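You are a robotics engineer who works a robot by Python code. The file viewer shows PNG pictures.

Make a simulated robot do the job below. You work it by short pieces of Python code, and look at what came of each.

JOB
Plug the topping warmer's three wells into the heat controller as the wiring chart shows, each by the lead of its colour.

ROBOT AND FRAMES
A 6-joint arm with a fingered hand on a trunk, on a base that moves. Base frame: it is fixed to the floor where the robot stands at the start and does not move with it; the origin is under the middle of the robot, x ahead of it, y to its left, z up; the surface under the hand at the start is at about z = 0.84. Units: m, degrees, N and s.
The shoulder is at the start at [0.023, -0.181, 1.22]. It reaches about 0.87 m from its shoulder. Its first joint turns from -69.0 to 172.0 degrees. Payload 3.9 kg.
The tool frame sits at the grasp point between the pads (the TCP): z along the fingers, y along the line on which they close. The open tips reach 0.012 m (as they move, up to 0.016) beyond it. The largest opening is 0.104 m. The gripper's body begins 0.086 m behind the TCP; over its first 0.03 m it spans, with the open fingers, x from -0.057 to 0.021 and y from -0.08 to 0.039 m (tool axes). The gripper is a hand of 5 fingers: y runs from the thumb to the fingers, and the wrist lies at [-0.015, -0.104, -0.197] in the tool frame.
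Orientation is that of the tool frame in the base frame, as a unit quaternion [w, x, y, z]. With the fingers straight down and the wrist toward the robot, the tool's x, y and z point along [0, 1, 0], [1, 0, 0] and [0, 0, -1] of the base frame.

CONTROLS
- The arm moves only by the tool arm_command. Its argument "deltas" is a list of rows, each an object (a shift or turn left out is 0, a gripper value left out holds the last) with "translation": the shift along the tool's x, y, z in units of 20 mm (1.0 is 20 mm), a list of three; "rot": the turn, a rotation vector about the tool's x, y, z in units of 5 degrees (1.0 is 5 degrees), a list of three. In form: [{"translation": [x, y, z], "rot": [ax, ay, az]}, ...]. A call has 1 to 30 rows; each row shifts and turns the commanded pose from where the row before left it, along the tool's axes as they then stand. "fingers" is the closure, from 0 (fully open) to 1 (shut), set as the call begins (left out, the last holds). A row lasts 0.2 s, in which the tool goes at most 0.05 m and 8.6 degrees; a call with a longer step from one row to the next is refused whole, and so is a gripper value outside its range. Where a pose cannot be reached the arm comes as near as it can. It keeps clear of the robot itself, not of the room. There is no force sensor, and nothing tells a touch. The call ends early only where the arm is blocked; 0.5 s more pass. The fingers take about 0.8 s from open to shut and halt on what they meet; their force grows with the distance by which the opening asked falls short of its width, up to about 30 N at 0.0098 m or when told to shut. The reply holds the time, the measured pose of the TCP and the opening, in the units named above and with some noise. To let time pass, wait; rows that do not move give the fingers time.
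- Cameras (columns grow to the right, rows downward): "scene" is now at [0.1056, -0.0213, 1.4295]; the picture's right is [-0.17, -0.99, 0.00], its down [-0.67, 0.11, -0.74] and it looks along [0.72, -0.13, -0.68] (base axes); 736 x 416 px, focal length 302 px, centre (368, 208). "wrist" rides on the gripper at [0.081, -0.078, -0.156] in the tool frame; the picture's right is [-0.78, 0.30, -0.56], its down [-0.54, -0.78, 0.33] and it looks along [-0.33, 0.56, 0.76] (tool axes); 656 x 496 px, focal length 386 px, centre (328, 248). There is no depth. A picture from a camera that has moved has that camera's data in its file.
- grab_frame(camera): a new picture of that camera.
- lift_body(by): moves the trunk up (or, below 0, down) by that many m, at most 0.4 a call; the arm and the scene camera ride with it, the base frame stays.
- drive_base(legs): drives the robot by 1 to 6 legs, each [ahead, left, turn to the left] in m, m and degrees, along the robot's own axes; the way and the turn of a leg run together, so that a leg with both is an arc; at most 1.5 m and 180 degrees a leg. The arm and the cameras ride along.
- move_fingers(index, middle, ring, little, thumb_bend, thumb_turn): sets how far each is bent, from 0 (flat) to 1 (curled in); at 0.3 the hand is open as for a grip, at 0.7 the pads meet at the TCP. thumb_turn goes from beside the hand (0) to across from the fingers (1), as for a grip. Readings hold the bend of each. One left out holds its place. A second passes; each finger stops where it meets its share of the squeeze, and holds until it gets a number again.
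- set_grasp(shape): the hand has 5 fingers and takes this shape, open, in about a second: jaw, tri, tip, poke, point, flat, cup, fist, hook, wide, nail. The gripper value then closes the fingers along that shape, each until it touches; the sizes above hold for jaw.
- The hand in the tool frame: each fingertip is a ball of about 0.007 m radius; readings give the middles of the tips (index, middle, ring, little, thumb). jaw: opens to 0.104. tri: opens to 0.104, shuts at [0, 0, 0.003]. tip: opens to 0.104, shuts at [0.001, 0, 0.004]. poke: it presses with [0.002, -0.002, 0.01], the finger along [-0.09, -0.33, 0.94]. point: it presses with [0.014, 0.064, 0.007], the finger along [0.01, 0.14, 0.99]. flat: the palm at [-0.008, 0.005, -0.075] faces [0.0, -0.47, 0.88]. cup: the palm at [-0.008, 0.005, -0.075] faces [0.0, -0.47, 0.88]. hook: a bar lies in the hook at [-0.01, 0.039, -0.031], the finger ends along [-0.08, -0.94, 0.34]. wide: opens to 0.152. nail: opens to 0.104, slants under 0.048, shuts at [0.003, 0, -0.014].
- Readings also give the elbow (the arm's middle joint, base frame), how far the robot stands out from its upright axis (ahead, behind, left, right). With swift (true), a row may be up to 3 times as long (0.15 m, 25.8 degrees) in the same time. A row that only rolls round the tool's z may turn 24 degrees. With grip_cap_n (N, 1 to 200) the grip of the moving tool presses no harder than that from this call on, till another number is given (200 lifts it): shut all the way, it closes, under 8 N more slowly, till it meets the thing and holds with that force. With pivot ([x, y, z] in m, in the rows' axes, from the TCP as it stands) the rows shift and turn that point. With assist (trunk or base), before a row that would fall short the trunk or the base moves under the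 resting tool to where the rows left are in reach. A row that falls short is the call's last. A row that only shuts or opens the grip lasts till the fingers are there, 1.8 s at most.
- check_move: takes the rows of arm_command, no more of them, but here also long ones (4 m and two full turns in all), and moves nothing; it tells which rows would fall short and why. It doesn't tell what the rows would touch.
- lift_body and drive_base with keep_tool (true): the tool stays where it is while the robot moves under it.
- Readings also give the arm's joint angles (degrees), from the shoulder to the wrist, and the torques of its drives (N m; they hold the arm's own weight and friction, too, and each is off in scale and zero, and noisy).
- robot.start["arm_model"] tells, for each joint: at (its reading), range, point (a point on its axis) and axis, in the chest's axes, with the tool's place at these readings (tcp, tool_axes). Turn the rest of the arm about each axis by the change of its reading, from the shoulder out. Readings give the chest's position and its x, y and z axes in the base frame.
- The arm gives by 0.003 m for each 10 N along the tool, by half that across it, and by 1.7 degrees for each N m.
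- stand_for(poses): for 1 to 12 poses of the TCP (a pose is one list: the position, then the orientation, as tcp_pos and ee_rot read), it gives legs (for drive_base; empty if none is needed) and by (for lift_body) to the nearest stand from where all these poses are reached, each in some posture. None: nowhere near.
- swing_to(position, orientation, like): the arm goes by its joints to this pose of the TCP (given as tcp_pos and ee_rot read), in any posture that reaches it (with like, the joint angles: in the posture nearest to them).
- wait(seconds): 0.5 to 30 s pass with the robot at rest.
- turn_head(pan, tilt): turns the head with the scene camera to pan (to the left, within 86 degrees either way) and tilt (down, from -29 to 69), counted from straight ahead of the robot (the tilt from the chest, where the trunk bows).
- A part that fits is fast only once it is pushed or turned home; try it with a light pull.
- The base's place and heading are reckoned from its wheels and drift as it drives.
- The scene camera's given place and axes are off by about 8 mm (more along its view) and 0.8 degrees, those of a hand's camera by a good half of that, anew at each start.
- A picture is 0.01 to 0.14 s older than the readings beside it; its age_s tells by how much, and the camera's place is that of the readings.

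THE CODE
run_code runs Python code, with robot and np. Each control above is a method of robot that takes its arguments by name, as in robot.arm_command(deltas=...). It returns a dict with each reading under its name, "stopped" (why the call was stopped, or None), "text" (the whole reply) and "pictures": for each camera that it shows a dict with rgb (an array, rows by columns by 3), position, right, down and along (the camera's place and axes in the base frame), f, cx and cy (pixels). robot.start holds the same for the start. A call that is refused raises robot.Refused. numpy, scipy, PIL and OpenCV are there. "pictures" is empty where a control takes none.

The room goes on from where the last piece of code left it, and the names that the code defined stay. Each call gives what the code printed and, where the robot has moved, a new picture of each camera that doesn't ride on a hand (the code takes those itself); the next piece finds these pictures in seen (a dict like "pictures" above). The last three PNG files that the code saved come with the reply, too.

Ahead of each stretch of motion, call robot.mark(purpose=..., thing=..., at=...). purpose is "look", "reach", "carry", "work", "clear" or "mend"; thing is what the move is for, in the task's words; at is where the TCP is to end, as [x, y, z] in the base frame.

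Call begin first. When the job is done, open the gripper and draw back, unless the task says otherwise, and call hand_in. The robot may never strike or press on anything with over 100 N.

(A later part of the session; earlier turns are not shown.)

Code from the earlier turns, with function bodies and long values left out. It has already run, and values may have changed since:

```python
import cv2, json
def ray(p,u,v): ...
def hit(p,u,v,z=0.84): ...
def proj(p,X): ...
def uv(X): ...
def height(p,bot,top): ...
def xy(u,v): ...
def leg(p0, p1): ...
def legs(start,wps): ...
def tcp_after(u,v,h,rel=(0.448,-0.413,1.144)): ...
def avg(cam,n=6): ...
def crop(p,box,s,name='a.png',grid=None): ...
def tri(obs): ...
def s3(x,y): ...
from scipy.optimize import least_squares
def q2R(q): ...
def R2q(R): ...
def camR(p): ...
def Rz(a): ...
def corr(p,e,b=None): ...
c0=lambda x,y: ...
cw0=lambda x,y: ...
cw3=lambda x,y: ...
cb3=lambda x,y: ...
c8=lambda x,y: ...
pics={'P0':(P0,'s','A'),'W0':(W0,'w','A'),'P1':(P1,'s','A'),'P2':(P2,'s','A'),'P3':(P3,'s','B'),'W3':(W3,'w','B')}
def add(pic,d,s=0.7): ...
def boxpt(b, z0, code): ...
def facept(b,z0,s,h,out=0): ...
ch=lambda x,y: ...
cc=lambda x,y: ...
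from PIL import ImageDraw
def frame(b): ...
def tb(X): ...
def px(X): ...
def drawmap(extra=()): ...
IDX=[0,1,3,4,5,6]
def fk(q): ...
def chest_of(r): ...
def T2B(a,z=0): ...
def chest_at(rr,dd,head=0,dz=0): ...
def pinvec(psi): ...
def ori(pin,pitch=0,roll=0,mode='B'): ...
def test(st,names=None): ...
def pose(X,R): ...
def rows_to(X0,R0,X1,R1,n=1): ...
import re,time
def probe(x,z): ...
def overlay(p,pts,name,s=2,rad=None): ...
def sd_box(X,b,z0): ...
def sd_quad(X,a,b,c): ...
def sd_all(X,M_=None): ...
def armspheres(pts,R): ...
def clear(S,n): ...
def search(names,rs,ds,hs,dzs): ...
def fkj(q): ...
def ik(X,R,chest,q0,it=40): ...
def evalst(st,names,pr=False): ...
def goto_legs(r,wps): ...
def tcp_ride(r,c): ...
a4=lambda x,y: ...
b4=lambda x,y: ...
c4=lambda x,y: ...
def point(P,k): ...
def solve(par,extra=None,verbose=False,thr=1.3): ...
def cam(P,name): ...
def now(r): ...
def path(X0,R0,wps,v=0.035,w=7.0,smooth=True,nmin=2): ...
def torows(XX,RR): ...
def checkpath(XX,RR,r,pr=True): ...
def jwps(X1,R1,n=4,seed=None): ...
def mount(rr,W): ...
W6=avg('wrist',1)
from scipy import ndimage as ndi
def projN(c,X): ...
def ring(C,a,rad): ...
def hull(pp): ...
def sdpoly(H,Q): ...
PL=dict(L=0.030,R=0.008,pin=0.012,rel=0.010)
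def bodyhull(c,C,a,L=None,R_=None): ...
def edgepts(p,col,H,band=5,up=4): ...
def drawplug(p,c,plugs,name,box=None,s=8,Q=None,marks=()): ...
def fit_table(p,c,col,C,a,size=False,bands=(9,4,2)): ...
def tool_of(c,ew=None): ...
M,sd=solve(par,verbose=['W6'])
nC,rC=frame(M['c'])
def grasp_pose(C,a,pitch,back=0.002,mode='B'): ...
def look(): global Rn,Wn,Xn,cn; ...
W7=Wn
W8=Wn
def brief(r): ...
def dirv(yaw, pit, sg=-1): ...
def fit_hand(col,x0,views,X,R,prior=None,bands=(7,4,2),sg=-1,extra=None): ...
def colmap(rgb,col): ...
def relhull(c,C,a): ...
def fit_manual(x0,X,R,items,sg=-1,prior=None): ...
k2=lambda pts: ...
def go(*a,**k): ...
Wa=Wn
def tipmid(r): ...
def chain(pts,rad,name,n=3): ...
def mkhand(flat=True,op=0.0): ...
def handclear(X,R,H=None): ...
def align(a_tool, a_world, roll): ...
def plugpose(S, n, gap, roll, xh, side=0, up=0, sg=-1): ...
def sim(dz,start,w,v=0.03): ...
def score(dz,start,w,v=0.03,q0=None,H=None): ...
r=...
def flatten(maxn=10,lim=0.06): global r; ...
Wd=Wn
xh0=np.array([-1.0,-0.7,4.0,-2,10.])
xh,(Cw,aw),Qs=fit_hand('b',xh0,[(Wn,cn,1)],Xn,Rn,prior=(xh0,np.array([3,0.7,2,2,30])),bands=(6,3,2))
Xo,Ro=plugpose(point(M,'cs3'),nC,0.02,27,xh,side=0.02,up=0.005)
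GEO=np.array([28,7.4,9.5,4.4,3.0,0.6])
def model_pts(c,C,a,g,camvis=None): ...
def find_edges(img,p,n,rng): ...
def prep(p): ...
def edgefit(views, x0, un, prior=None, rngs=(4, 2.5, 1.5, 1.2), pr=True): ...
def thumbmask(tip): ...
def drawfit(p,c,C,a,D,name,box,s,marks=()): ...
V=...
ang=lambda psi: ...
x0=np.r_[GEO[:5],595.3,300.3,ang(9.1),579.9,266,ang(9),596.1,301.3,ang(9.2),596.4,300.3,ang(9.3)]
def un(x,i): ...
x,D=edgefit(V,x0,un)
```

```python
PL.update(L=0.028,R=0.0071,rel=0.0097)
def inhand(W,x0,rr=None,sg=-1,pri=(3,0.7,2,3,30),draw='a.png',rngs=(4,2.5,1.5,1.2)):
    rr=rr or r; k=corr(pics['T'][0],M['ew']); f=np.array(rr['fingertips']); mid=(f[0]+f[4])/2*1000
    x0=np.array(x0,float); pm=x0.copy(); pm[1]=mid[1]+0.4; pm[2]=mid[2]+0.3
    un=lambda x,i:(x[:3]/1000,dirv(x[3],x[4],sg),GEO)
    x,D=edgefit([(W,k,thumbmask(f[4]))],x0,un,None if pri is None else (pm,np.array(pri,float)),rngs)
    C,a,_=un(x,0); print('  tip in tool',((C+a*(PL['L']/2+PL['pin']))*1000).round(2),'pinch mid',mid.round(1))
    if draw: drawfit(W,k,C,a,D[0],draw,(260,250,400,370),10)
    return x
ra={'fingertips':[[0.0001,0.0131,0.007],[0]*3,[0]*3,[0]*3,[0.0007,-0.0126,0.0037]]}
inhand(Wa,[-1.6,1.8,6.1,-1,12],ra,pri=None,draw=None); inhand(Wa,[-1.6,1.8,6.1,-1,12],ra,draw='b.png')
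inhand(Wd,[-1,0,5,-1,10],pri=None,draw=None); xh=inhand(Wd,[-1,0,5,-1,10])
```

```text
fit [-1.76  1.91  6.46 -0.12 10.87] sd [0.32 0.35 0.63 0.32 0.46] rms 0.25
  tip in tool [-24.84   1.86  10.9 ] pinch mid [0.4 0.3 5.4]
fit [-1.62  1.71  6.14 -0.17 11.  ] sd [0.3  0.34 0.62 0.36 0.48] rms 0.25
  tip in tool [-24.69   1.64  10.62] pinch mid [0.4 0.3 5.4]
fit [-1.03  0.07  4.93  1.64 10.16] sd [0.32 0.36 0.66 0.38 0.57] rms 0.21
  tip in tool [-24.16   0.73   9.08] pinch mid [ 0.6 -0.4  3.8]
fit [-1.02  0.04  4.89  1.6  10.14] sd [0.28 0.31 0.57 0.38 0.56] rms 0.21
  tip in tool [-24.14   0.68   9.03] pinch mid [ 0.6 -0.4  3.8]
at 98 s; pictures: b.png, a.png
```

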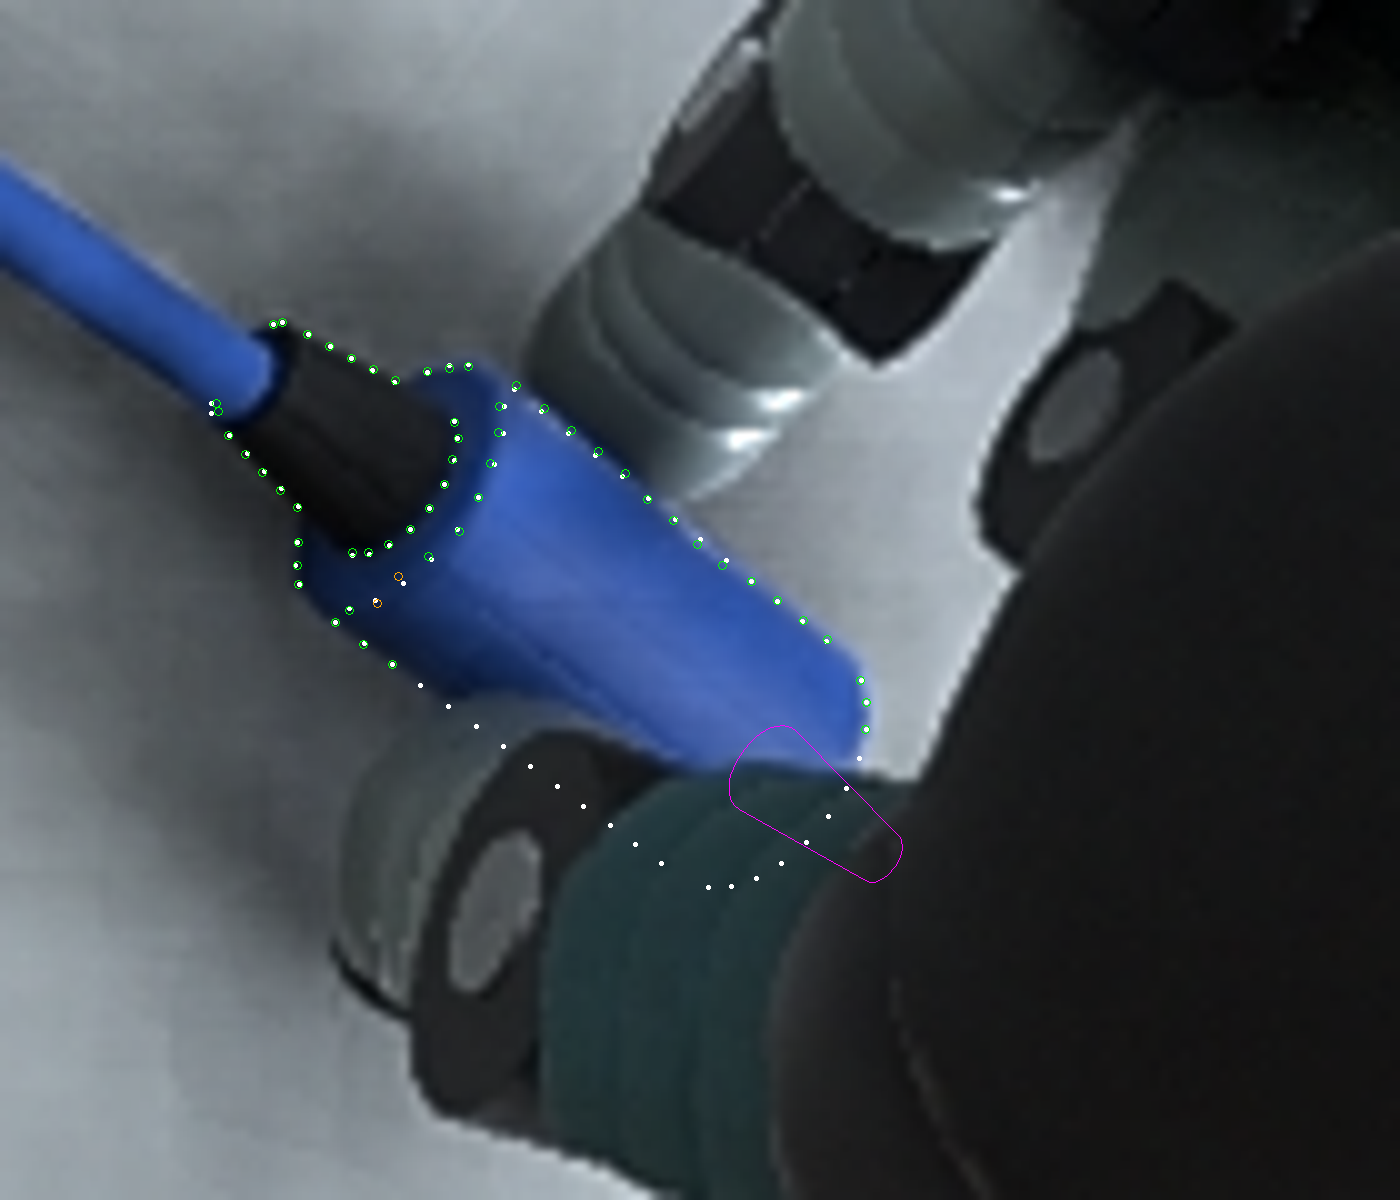

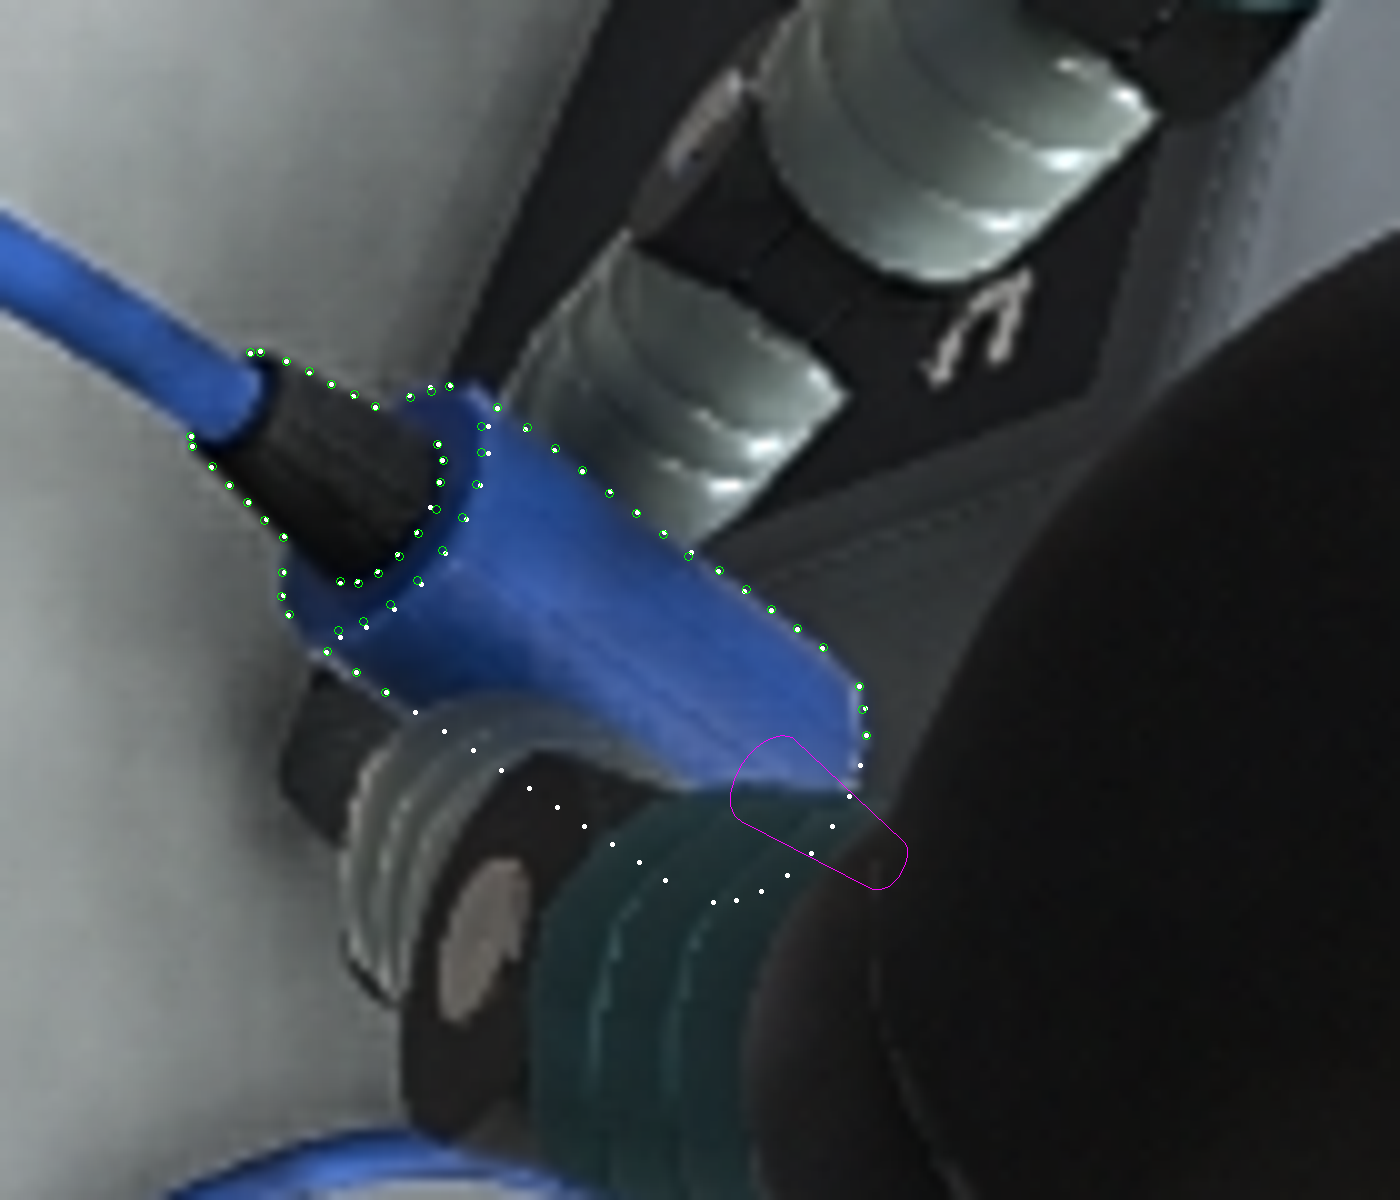

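```python
look(); Xo,Ro=plugpose(point(M,'cs3'),nC,0.012,27,xh,side=0.018,up=0.002)
go([(Xo,Ro)],v=0.018,start=(Xn,Rn))
look(); We=Wn; xh=inhand(Wn,xh,draw=None)
def sockring(S,n,rad=0.011): return ring(S,n,rad)
drawfit(Wn,cn,Xn+Rn@xh[:3]/1000,Rn@dirv(*xh[3:]),None,'a.png',(260,170,440,370),7,marks=[sockring(point(M,'cs%d'%i),nC) for i in range(4)]+[point(M,'cs%d'%i) for i in range(4)])
Pn=avg('scene',1); Pe=Pn; crop(Pn,(280,170,420,290),10,'b.png')
```

```text
rows 7 ikerr 0.0 arm (0.1, 'ctrl', 'wrist', 7) hand (0.014, 'ctrl', 'ring', 7) 
 qmin [-26.   4.   0. 122.  24. -68. -36.] qmax [-24.  17.   0. 138.  28. -35. -22.] dqmax 6.0
{'stopped': None, 'time_s': 99.8, 'tcp_pos': [0.9987, 0.0654, 0.8859], 'ee_rot': [0.22, 0.96, -0.139, -0.107], 'opening': 0.0098, 'bend': [0.65, 0.05, 0.05, 0.04, 0.67, 1.0], 'joint angles': [-25.1, 3.1, 0.0, 122.7, 27.2, -36.4, -36.3], 'joint torques': [1.82, 0.6, 0.12, 5.49, -0.59, 0.97, -0.02], 'chest position': [1.3995, 0.2601, 1.342]}
!! ["joints allow a turn about the tool's z of: [0.0, -110.0]"]
 err mm [ 1.6 -0.9  1.1] deg [ 0.12 -0.07  0.02]
fit [-0.68 -0.21  4.34  1.71 11.02] sd [0.29 0.34 0.61 0.39 0.58] rms 0.23
  tip in tool [-23.73   0.48   8.83] pinch mid [ 0.6 -0.4  3.8]
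at 101 s; pictures: scene, a.png, b.png
```

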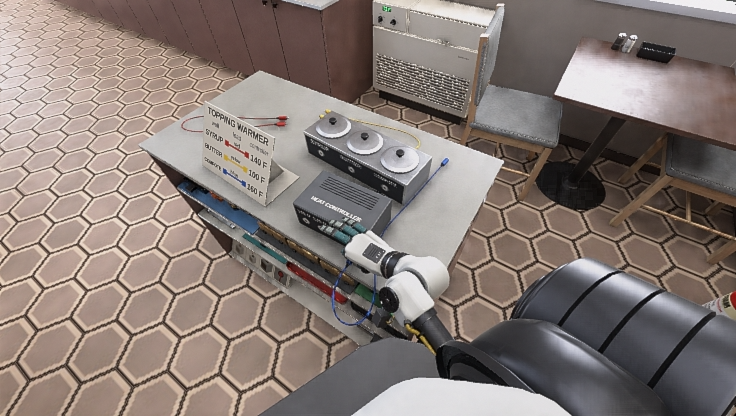

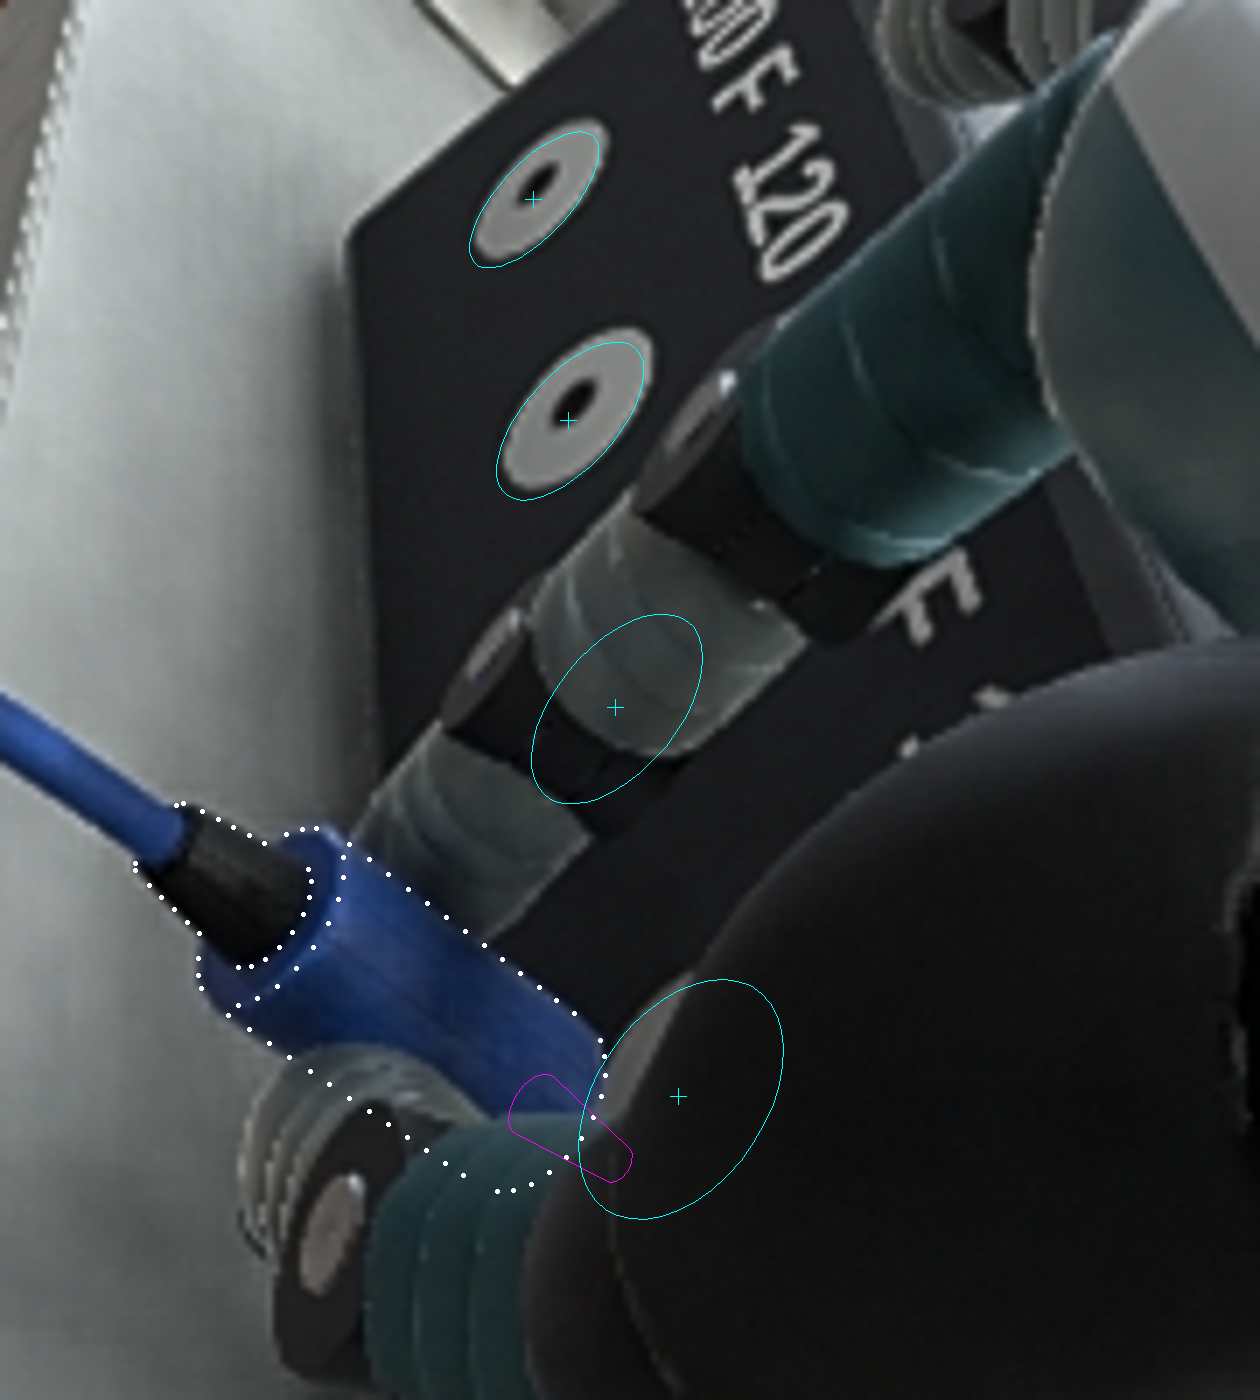

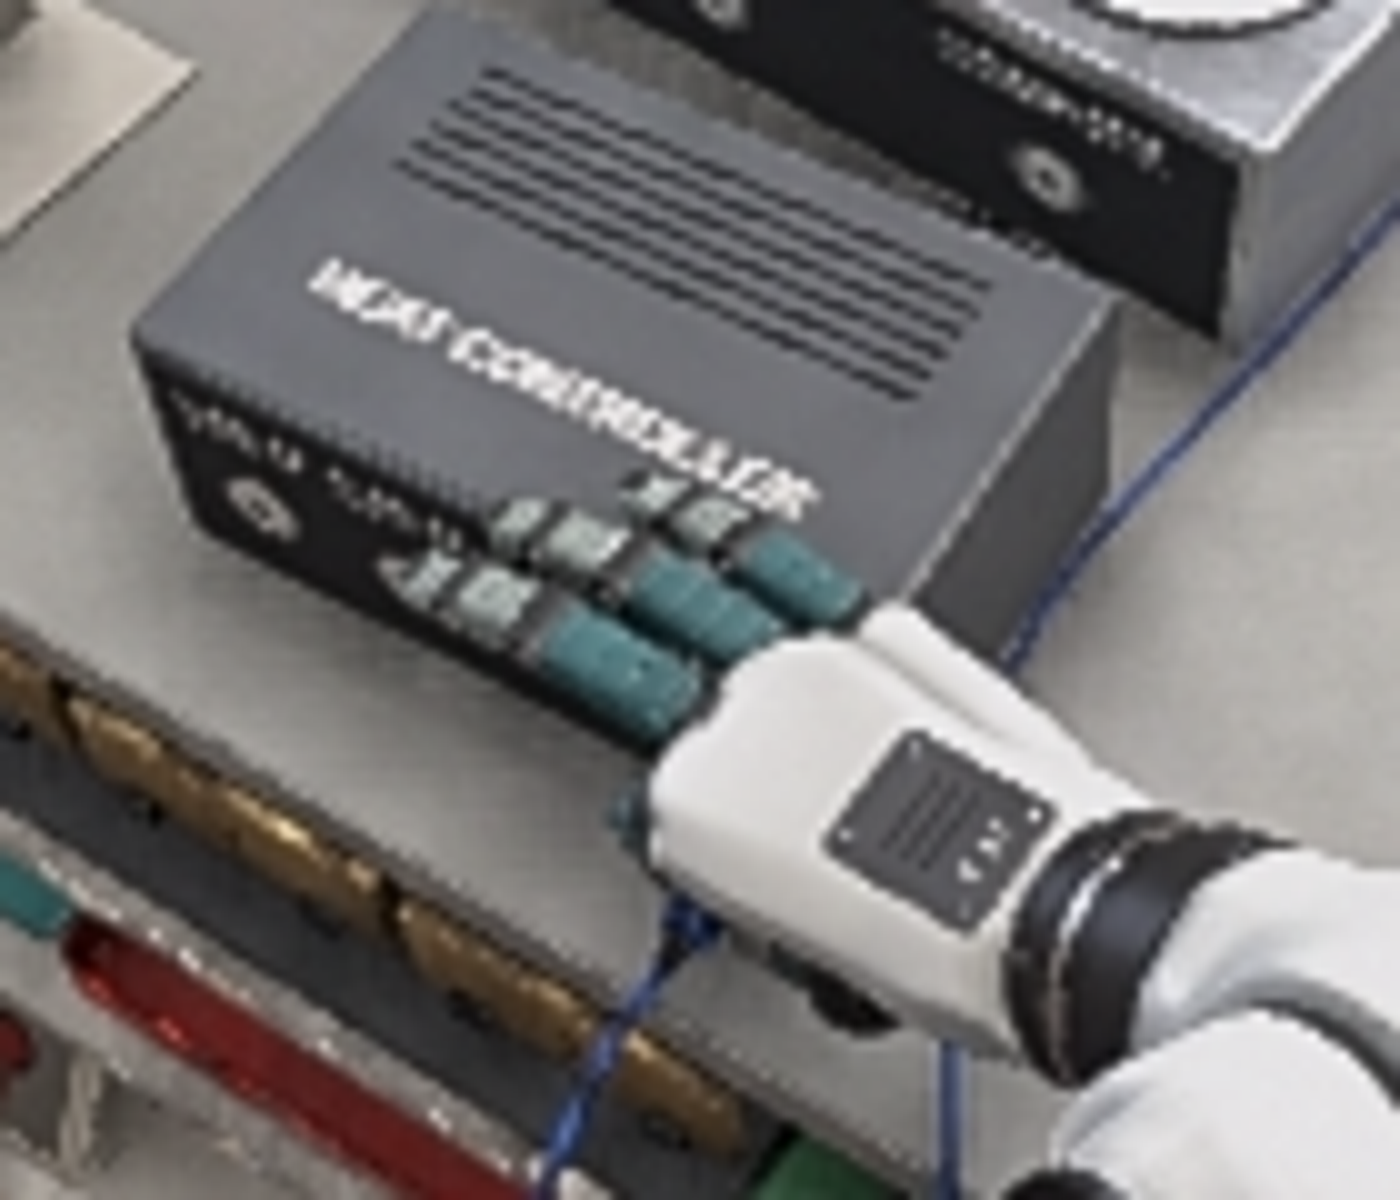

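```python
EDG={}   # picture name -> list of (socket, kind, angles, image points, normals, weights)
def sock(P,k):
    S=point(P,k); n,rt=frame(P[k[0]]); return S,n,rt
def ringpts(P,k,kind,ph):
    S,n,rt=sock(P,k); rad=P['ring'][0 if kind=='o' else 1]; return S+n*(0 if kind=='o' else P['ring'][2])+rad*(np.outer(np.cos(ph),rt)+np.outer(np.sin(ph),[0,0,1.]))
def ringedges(P,name,socks,rng,masks=None):
    c=cam(P,name); im=prep(pics[name][0]); g=pics[name][0]['rgb'].astype(float).mean(2); out=[]
    for k in socks:
        for kind,N in(('o',28),('h',10)):
            ph=np.linspace(0,2*np.pi,N,endpoint=False); p=projN(c,ringpts(P,k,kind,ph)); t=projN(c,ringpts(P,k,kind,ph+0.01))-p; t/=np.linalg.norm(t,axis=1)[:,None]; n=np.c_[-t[:,1],t[:,0]]
            n*=np.sign(((p-p.mean(0))*n).sum(1))[:,None]
            q,st=find_edges(im,p,n,rng if kind=='o' else min(rng,2)); smp=lambda z:ndi.map_coordinates(g,[z[:,1]-.5,z[:,0]-.5],order=1)
            a_,b_=smp(q-n*1.5),smp(q+n*1.5)
            if kind=='h': a_,b_=b_,a_
            w=((a_>1.8*b_+8)&(st>8))*1.0
            if masks and k in masks: w=w*masks[k](q)
            if w.sum()>=(3 if kind=='o' else 7): out.append((k,kind,ph[w>0],q[w>0],n[w>0]))
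    EDG[name]=out
def edge_res(P,C):
    res=[(P['ring'][:2]-np.array([0.011,0.003]))/0.001,P['ring'][2:]/0.001,(P['cs'][:1]-0.05)/0.0001,(P['ws'][:1]-0.125)/0.0003]
    for name,L in EDG.items():
        c=C.get(name) or cam(P,name)
        for k,kind,ph,q,n in L: res.append(((projN(c,ringpts(P,k,kind,ph))-q)*n).sum(1)/0.45)
    return res
def localfit(P,name,socks,masks=None,sig=(0.0012,0.15),rngs=(4,2,1.5)):
    P=dict(P); P['_'+name]=np.zeros(6)
    for rng in rngs:
        ringedges(P,name,socks,rng,masks)
        def f(x):
            P['_'+name]=x*np.array([.001]*3+[1]*3); c=cam(P,name)
            return np.concatenate([((projN(c,ringpts(P,k,kind,ph))-q)*n).sum(1)/0.45 for k,kind,ph,q,n in EDG[name]]+[P['_'+name]/np.array([sig[0]]*3+[sig[1]]*3)])
        s=least_squares(f,P['_'+name]/np.array([.001]*3+[1]*3),loss='soft_l1'); f(s.x)
    print(name,'corr',s.x.round(2),'rms px',(np.sqrt(np.mean(s.fun[:-6]**2))*0.45).round(2),[(e[0],e[1],len(e[2])) for e in EDG[name]]); return P
def drawrings(P,name,socks,fn,box,s,plug=None):
    c=cam(P,name); im=crop(pics[name][0],box,s,fn); d=ImageDraw.Draw(im); o=np.array(box[:2]); ph=np.linspace(0,2*np.pi,40)
    for k in socks:
        for kind in'oh': d.line([tuple(x) for x in(projN(c,ringpts(P,k,kind,ph))-o)*s],fill='cyan')
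    for e in EDG.get(name,[]):
        for u,v in(e[3]-o)*s: d.ellipse([u-3,v-3,u+3,v+3],outline='red')
    if plug is not None:
        X,R=tool_of(c); C=X+R@plug[:3]/1000; a=R@dirv(*plug[3:5],*(plug[5:] or [-1]))
        for H in(bodyhull(c,C,a),hull(projN(c,np.vstack([ring(C+a*PL['L']/2,a,.0025),ring(C+a*(PL['L']/2+PL['pin']),a,.0015)])))): d.line([tuple(x) for x in(np.vstack([H,H[:1]])-o)*s],fill='magenta')
    im.save(fn)
M['ring']=np.array([0.011,0.0032,0.0])
pics['Wd']=(Wd,'w','C'); pics['We']=(We,'w','C')
crop(Wd,(300,140,420,280),9,'b.png')
M=localfit(M,'We',['cs0','cs1','cs3'],{'cs3':lambda q:(q[:,0]>347.5)&(q[:,0]<359)&(q[:,1]<322)})
M=localfit(M,'Wd',['cs0','cs1'])
drawrings(M,'We',['cs0','cs1','cs3'],'a.png',(300,170,420,350),8)
drawrings(M,'Wd',['cs0','cs1','cs2','cs3'],'b.png',(300,140,420,280),9)
```

```text
We corr [-0.83  1.11  0.29 -0.07 -0.01  0.02] rms px 0.28 [('cs0', 'o', 28), ('cs0', 'h', 10), ('cs1', 'o', 28), ('cs1', 'h', 10), ('cs3', 'o', 4)]
Wd corr [-0.42  0.2   0.15 -0.06 -0.02 -0.  ] rms px 0.12 [('cs0', 'o', 28), ('cs1', 'o', 28)]
at 101 s; pictures: a.png, b.png
```

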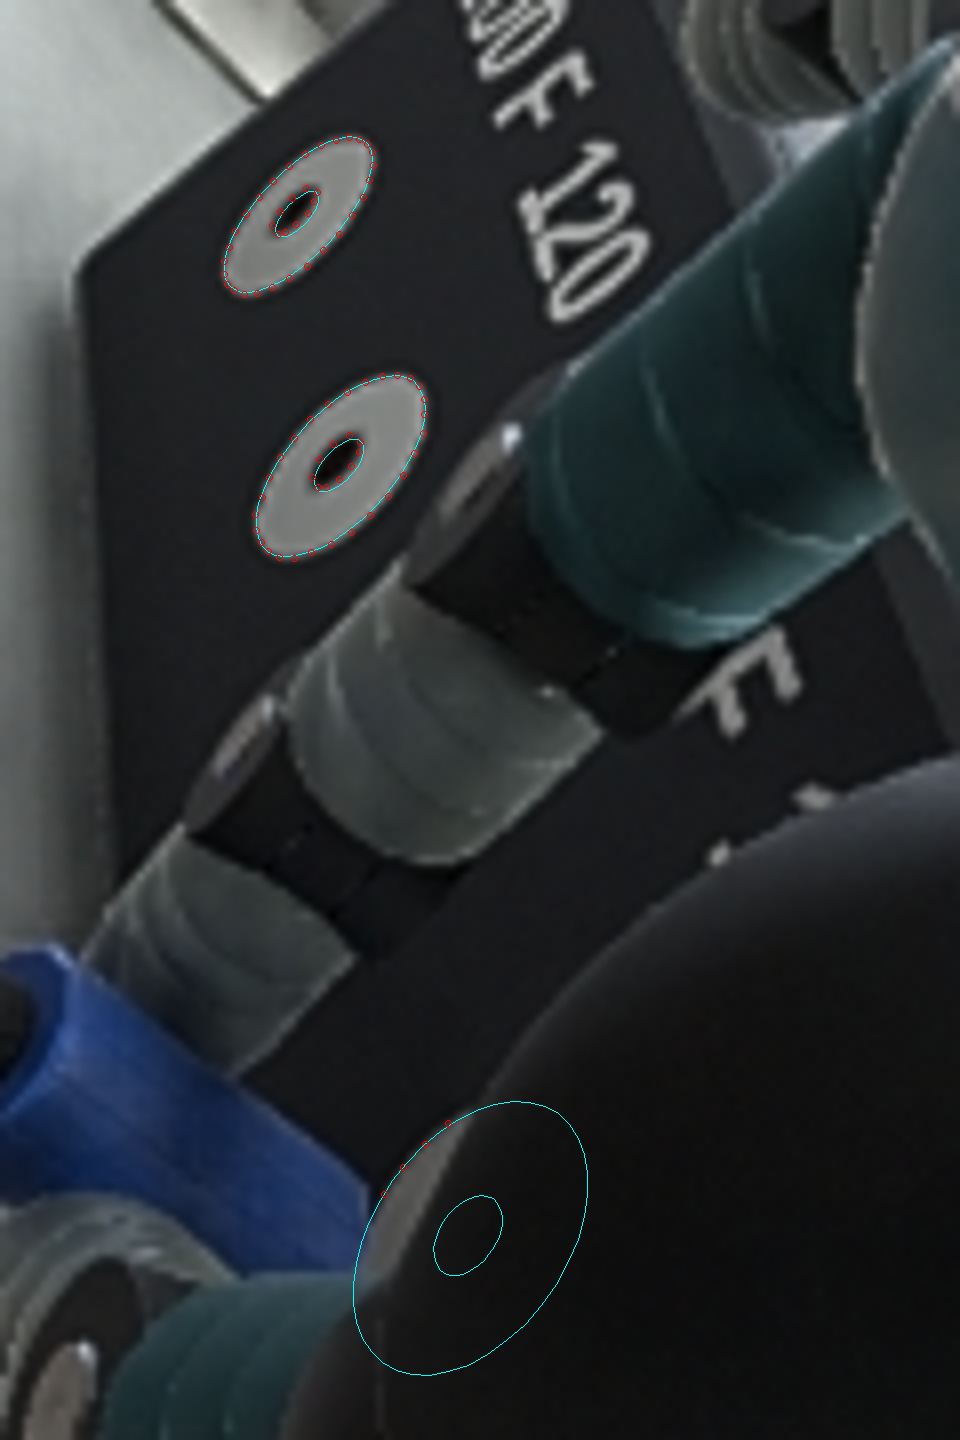

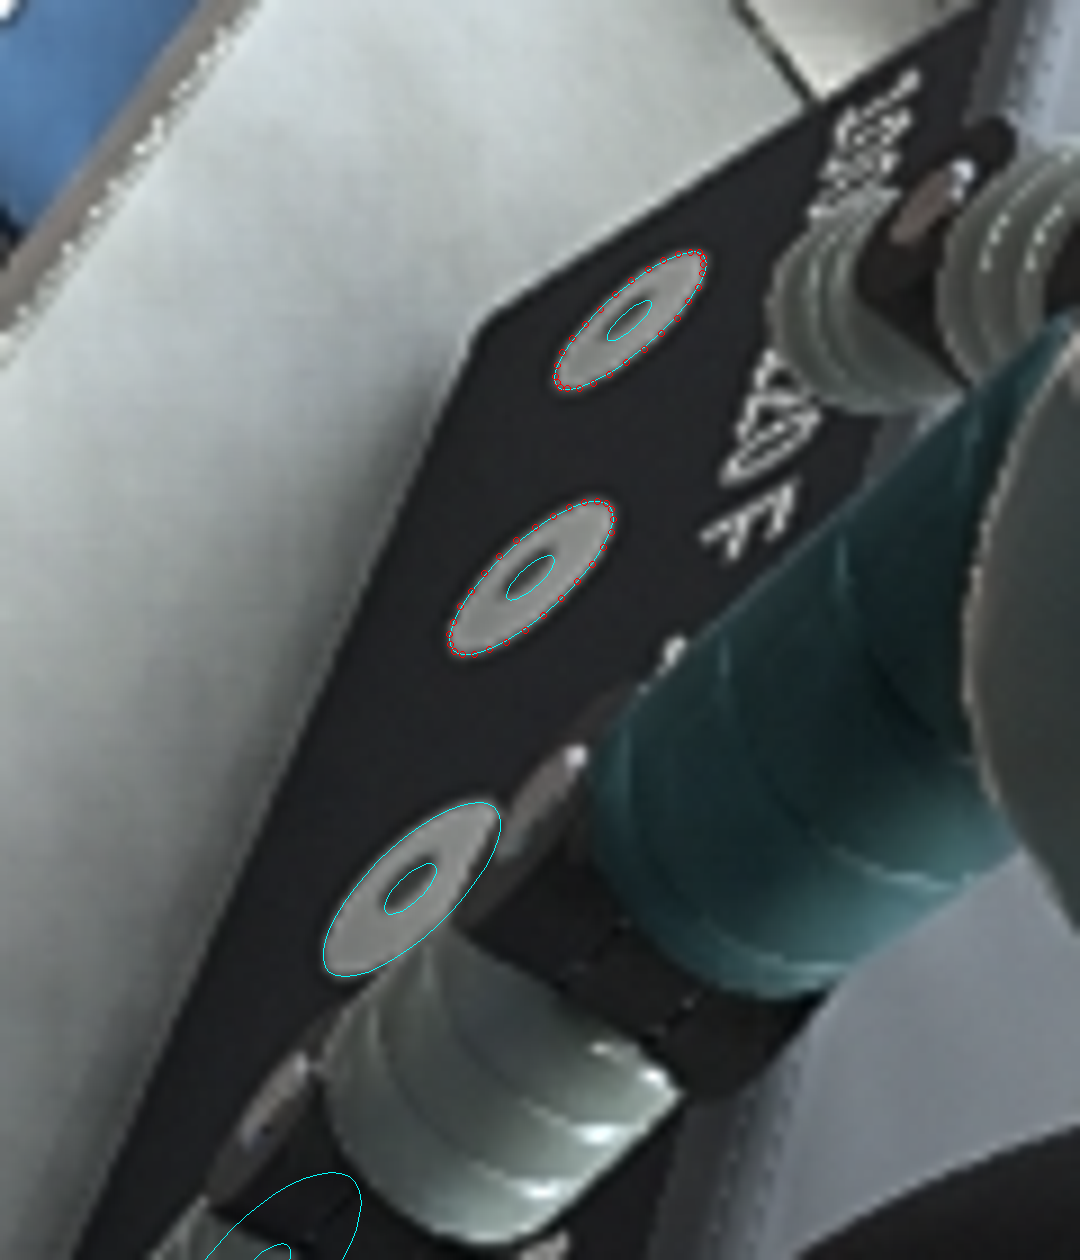

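```python
ringedges(M,'Wd',['cs0','cs1','cs2'],1.5,{'cs2':lambda q:q[:,0]-300+(q[:,1]-140)*0.8<(480+0.8*880)/9})
ringedges(M,'W3',['cs1','cs2','cs3','ws1','ws2'],1.5)
src=None
t0=time.time(); par={k:v.copy() for k,v in M.items()}
M,sd=solve(par,extra=edge_res); print(time.time()-t0)
for k in ('es','ew','z','w','c','ws','cs','ring','_Wd','_We'): print(k,M[k],sd[k])
nW,rW=frame(M['w']); nC,rC=frame(M['c']); nT,rT=frame(M['t'])
def rel(P,name,k,xh,sg=-1):
    X,R=tool_of(cam(P,name)); a=R@dirv(xh[3],xh[4],sg); tip=X+R@np.array(xh[:3])/1000+a*(PL['L']/2+PL['pin']); S,n,rt=sock(P,k); d=(tip-S)*1000
    print('tip: gap %.1f right %.1f up %.1f | axis right %.1f up %.1f deg'%(d@n,d@rt,d[2],np.degrees(np.arcsin(a@rt)),np.degrees(np.arcsin(a[2])))); return X,R
xh=inhand(We,xh,draw=None)
rel(M,'We','cs3',xh)
ML=localfit(M,'We',['cs0','cs1','cs3'],{'cs3':lambda q:(q[:,0]>347.5)&(q[:,0]<359)&(q[:,1]<322)}); rel(ML,'We','cs3',xh)
```

```text
4.024911642074585
es [ 0.0006  0.0018 -0.0027 -0.3815 -0.6497  0.6784] [0.0014 0.0015 0.0012 0.1242 0.1188 0.0914]
ew [ 0.0017  0.0035 -0.0002  0.0276  0.1715  0.0166] [0.0006 0.0006 0.0013 0.1234 0.1006 0.105 ]
z [0.8422] [0.0014]
w [  0.7089  -0.0404 -19.3653   0.3856   0.1383   0.0919] [0.0012 0.0009 0.1297 0.0011 0.0008 0.0009]
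c [  0.9406  -0.0183 -12.55     0.2167   0.1387   0.0929] [0.001  0.0008 0.1117 0.0011 0.0009 0.0012]
ws [0.1249 0.0381] [0.0002 0.0008]
cs [0.05   0.0381] [0.0001 0.001 ]
ring [0.0111 0.0031 0.0006] [0.     0.0001 0.0001]
_Wd [ 0.0001 -0.     -0.0001  0.0196 -0.0004 -0.0101] [0.0004 0.0004 0.0004 0.0754 0.0728 0.0882]
_We [-0.0001  0.0001 -0.     -0.0481 -0.0043  0.0141] [0.0004 0.0004 0.0004 0.0852 0.0789 0.0937]
fit [-0.28 -0.67  3.72  1.66 10.89] sd [0.32 0.36 0.66 0.38 0.56] rms 0.23
  tip in tool [-23.35  -0.01   8.16] pinch mid [ 0.6 -0.4  3.8]
tip: gap 14.2 right 18.0 up 1.4 | axis right -0.4 up -0.7 deg
We corr [-0.17  0.24 -0.01 -0.03  0.02  0.02] rms px 0.1 [('cs0', 'o', 28), ('cs0', 'h', 10), ('cs1', 'o', 28), ('cs1', 'h', 10), ('cs3', 'o', 4)]
tip: gap 14.2 right 18.0 up 1.4 | axis right -0.4 up -0.7 deg
at 101 s; pictures: none, as the robot has not moved
```

```python
cnt=[0]
def shot(k,socks,masks=None,draw=True,sg=-1,box=(280,170,420,370),s=7,base='C'):
    global xh,ML,Xn,Rn
    look(); cnt[0]+=1; name='S%d'%cnt[0]; pics[name]=(Wn,'w',base); xh=inhand(Wn,xh,draw=None,sg=sg)
    ML=localfit(M,name,socks,masks,rngs=(3,2,1.5)); Xn,Rn=rel(ML,name,k,xh,sg)
    if draw: drawrings(ML,name,list(set(socks+[k])),'a.png',box,s,plug=np.r_[xh] if sg<0 else None)
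    EDG_[name]=EDG.pop(name); PICS_[name]=pics.pop(name); return name
EDG_={};PICS_={}
def drawrings(P,name,socks,fn,box,s,plug=None,sg=-1):
    c=cam(P,name); im=crop(pics[name][0],box,s,fn); d=ImageDraw.Draw(im); o=np.array(box[:2]); ph=np.linspace(0,2*np.pi,40)
    for k in socks:
        for kind in'oh': d.line([tuple(x) for x in(projN(c,ringpts(P,k,kind,ph))-o)*s],fill='cyan')
    for e in EDG.get(name,[]):
        for u,v in(e[3]-o)*s: d.ellipse([u-3,v-3,u+3,v+3],outline='red')
    if plug is not None:
        X,R=tool_of(c); C=X+R@plug[:3]/1000; a=R@dirv(plug[3],plug[4],sg)
        for H in(bodyhull(c,C,a),hull(projN(c,np.vstack([ring(C+a*PL['L']/2,a,.0025),ring(C+a*(PL['L']/2+PL['pin']),a,.0015)])))): d.line([tuple(x) for x in(np.vstack([H,H[:1]])-o)*s],fill='magenta')
    im.save(fn)
Xn,Rn=tool_of(cam(ML,'We'))
Xp,Rp=plugpose(point(M,'cs3'),nC,0.004,27,xh)
go([(Xp,Rp)],v=0.007,start=(Xn,Rn))
shot('cs3',['cs0','cs1'])
```

```text
rows 3 ikerr 0.1 arm (0.08, 'ctrl', 'wrist', 3) hand (0.011, 'ctrl', 'ring', 2) 
 qmin [-25.   3.   0. 119.  26. -36. -36.] qmax [-22.   4.   0. 122.  28. -36. -36.] dqmax 1.0
{'stopped': None, 'time_s': 102.6, 'tcp_pos': [0.9813, 0.0493, 0.883], 'ee_rot': [0.222, 0.958, -0.142, -0.117], 'opening': 0.0098, 'bend': [0.65, 0.05, 0.05, 0.04, 0.67, 1.0], 'joint angles': [-21.4, 2.6, 0.0, 119.6, 26.2, -36.4, -36.3], 'joint torques': [2.09, 1.53, 0.12, 5.19, -0.42, 1.11, 0.06], 'chest position': [1.3994, 0.2598, 1.3421]}
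!! ["joints allow a turn about the tool's z of: [0.0, -110.0]"]
 err mm [-3.6 -0.4 -0.9] deg [-0.19  0.39 -0.11]
fit [-0.19 -0.53  3.79  2.19 10.66] sd [0.28 0.32 0.58 0.32 0.46] rms 0.15
  tip in tool [-23.26   0.36   8.14] pinch mid [ 0.6 -0.4  3.8]
S1 corr [ 1.78  0.79 -0.39 -0.02  0.06 -0.02] rms px 0.1 [('cs0', 'o', 28), ('cs0', 'h', 10), ('cs1', 'o', 28), ('cs1', 'h', 10)]
tip: gap 2.2 right -0.6 up 0.3 | axis right -0.2 up 0.7 deg
at 103 s; pictures: scene, a.png
```

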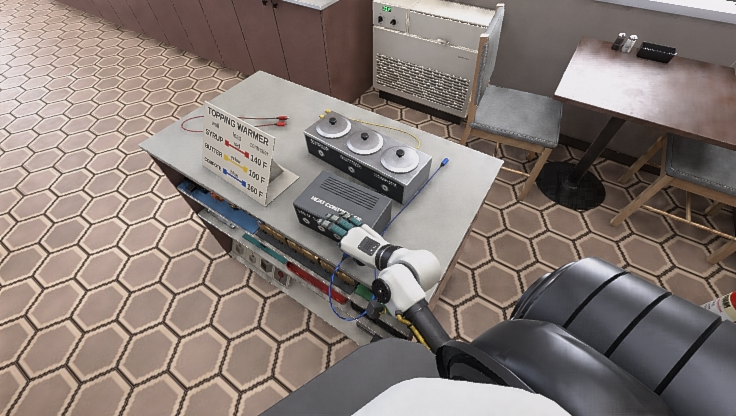

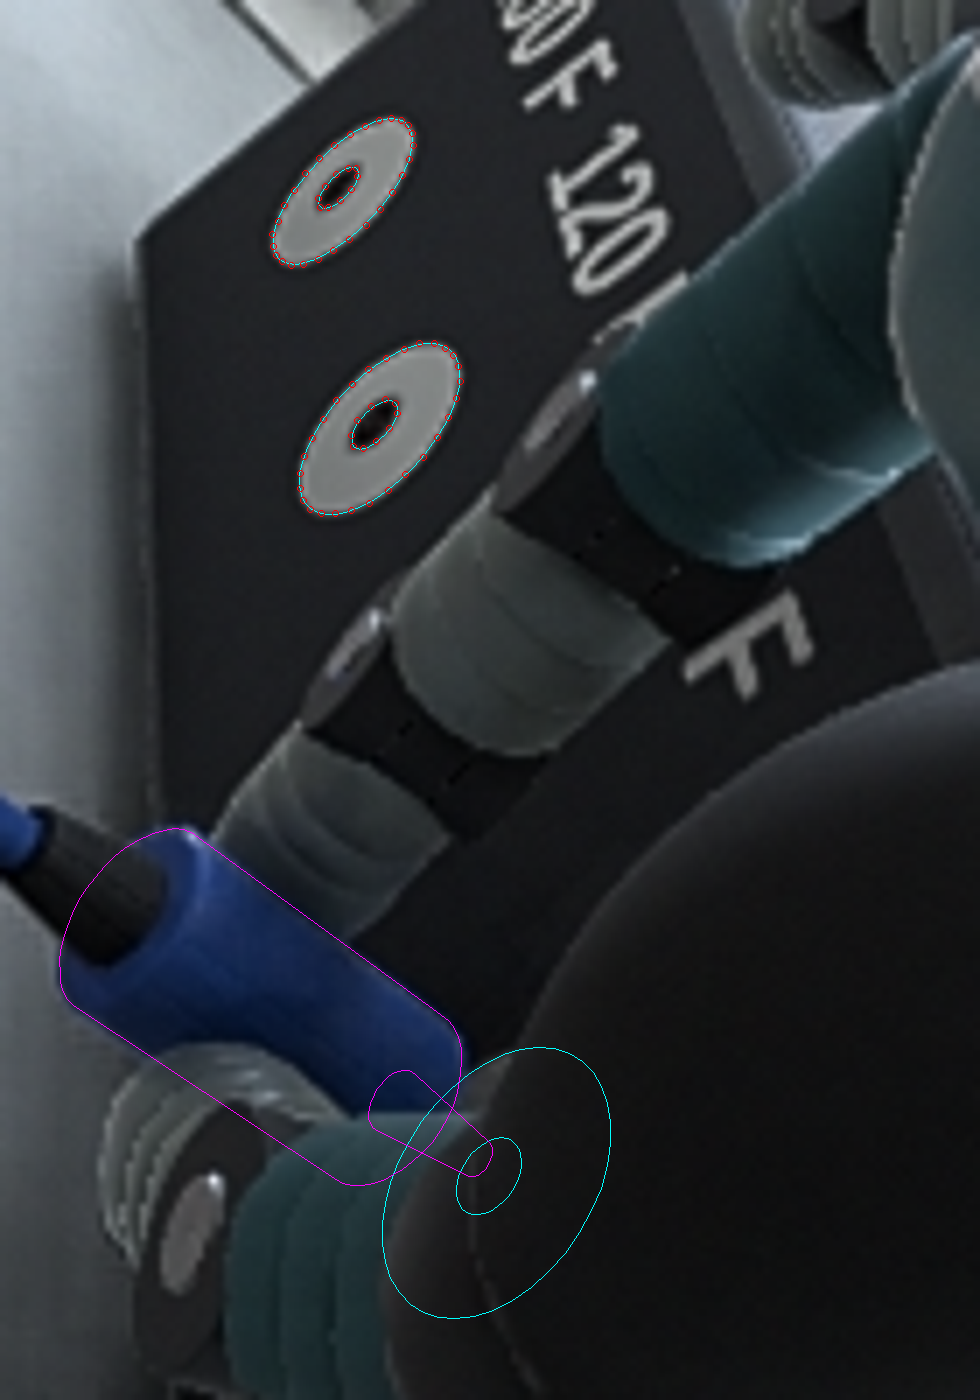

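```python
def nudge(d,n=3,R=None,rot=None,**kw):
    global r
    R=Rn if R is None else R; row={'translation':list(map(float,R.T@np.array(d)/n/0.02))}
    if rot is not None: row['rot']=list(map(float,R.T@np.array(rot)/n/5))
    r=robot.arm_command(deltas=[row]*n,**kw); print(r['time_s'],r['stopped'],r['opening'],r['joint torques'],r['fingertips'][0],r['fingertips'][4],[l for l in r['text'].split('\n') if 'reach' in l or 'block' in l])
UP=np.array([0,0,1.])
robot.mark(purpose="work", thing="blue lead's plug into 160 F", at=list(map(float,Xn-nC*0.012)))
nudge(-nC*0.008+rC*0.0005-UP*0.0002,4)
shot('cs3',['cs0','cs1'])
```

```text
103.8 None 0.0095 [3.09, 3.32, 0.2, 5.07, -1.42, 1.6, -0.07] [0.001, 0.012, 0.0053] [0.002, -0.0129, 0.0027] []
fit [ 1.29 -0.14  4.25  1.33  7.98] sd [0.27 0.3  0.55 0.33 0.52] rms 0.17
  tip in tool [-21.98   0.4    7.51] pinch mid [ 1.5 -0.4  4. ]
S2 corr [ 0.61 -0.21  0.25 -0.09  0.12  0.03] rms px 0.13 [('cs0', 'o', 28), ('cs0', 'h', 10), ('cs1', 'o', 28), ('cs1', 'h', 10)]
tip: gap -1.8 right 0.6 up 1.0 | axis right 1.7 up 2.5 deg
at 104 s; pictures: scene, a.png
```

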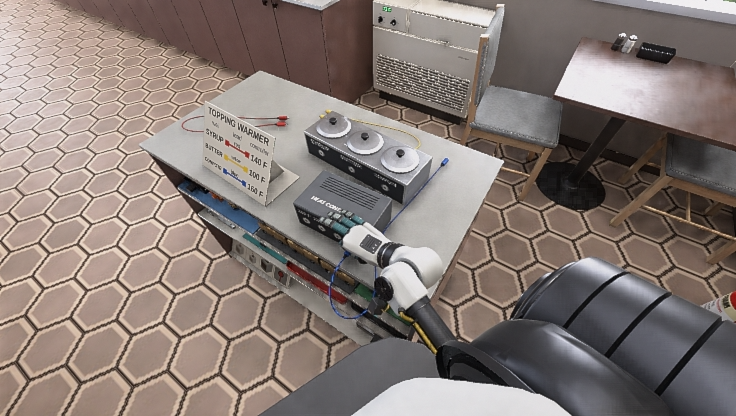

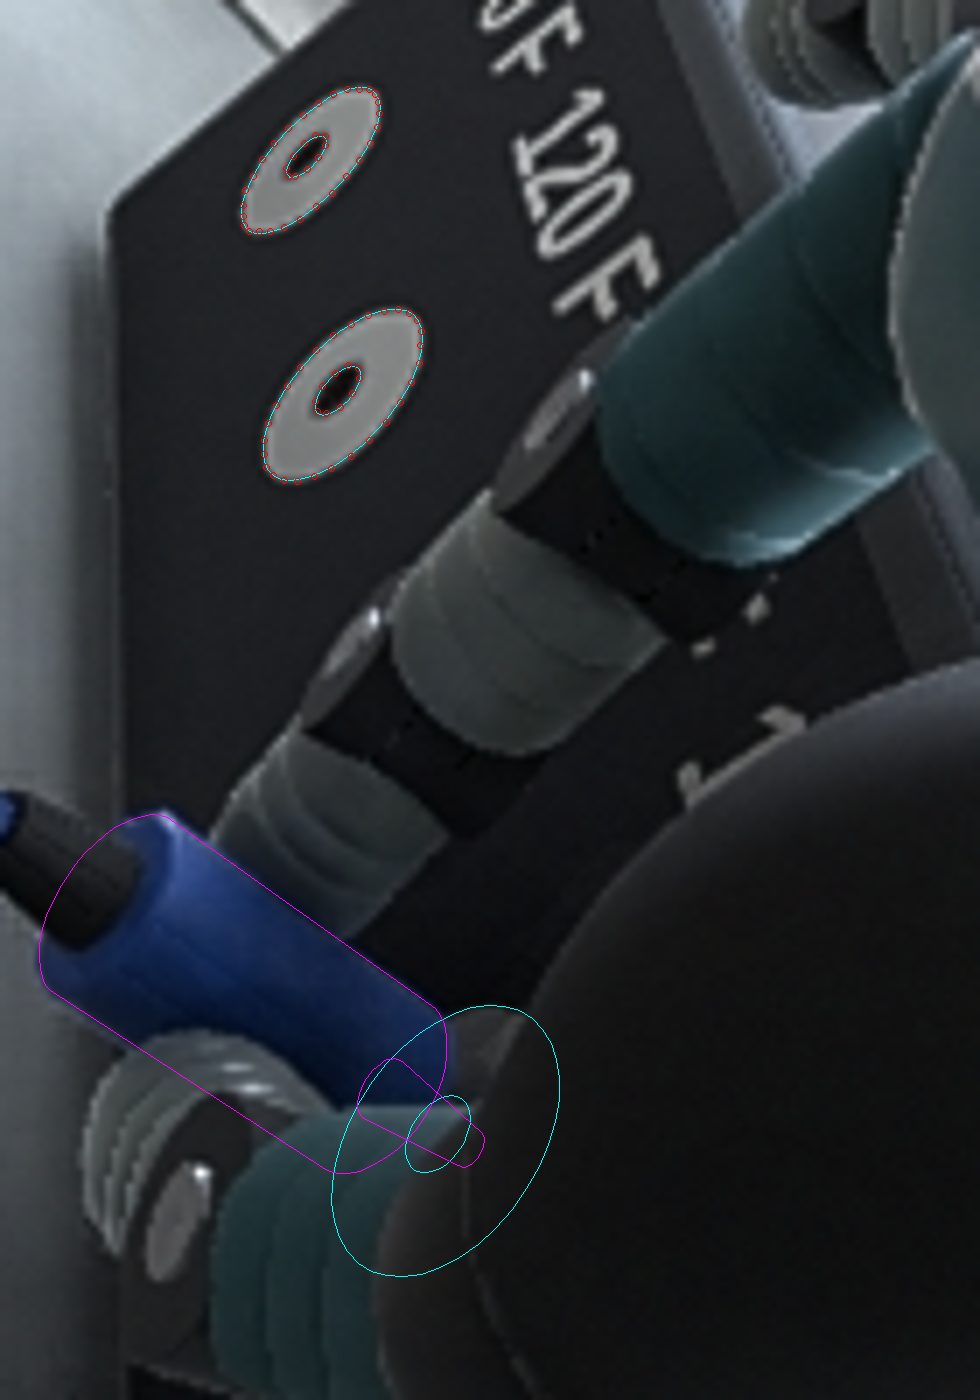

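```python
def force(tau0,n,rr=None,ptool=(-0.022,0,0.008)):
    rr=rr or r; t,Q,pts,ax=fkj(np.array(rr['joint angles'],float)); cR=chest_of(rr)[1]; P=t+Q@np.array(ptool)
    J=np.cross(ax[IDX],P-pts[IDX]); sg=np.array([0.9,0.9,0.35,0.12,0.12,0.06]); d=(np.array(rr['joint torques'])-np.array(tau0))[IDX]
    A=np.vstack([J/sg[:,None],np.eye(3)/15]); F=cR@np.linalg.lstsq(A,np.r_[d/sg,0,0,0],rcond=None)[0]; rt=np.array([-n[1],n[0],0])
    C=cR@np.linalg.inv(A.T@A)@cR.T; B=np.array([-n,rt,UP])
    print('hand pushes: in %.1f right %.1f up %.1f N'%tuple(B@F),'sd',np.sqrt(np.diag(B@C@B.T)).round(1))
tau0=[2.0,1.2,0.12,5.3,-0.5,1.05,0.03]
force(tau0,nC)
a=Wn['rgb'].astype(float); b=np.clip((a/255)**0.5*255*1.2,0,255).astype(np.uint8)
crop({'rgb':b},(280,270,380,370),12,'b.png')
Pn=avg('scene',1); crop(Pn,(310,200,400,290),14,'c.png')
```

```text
hand pushes: in 5.4 right 0.3 up -0.5 N sd [0.9 1.6 1.1]
at 104 s; pictures: b.png, c.png
```

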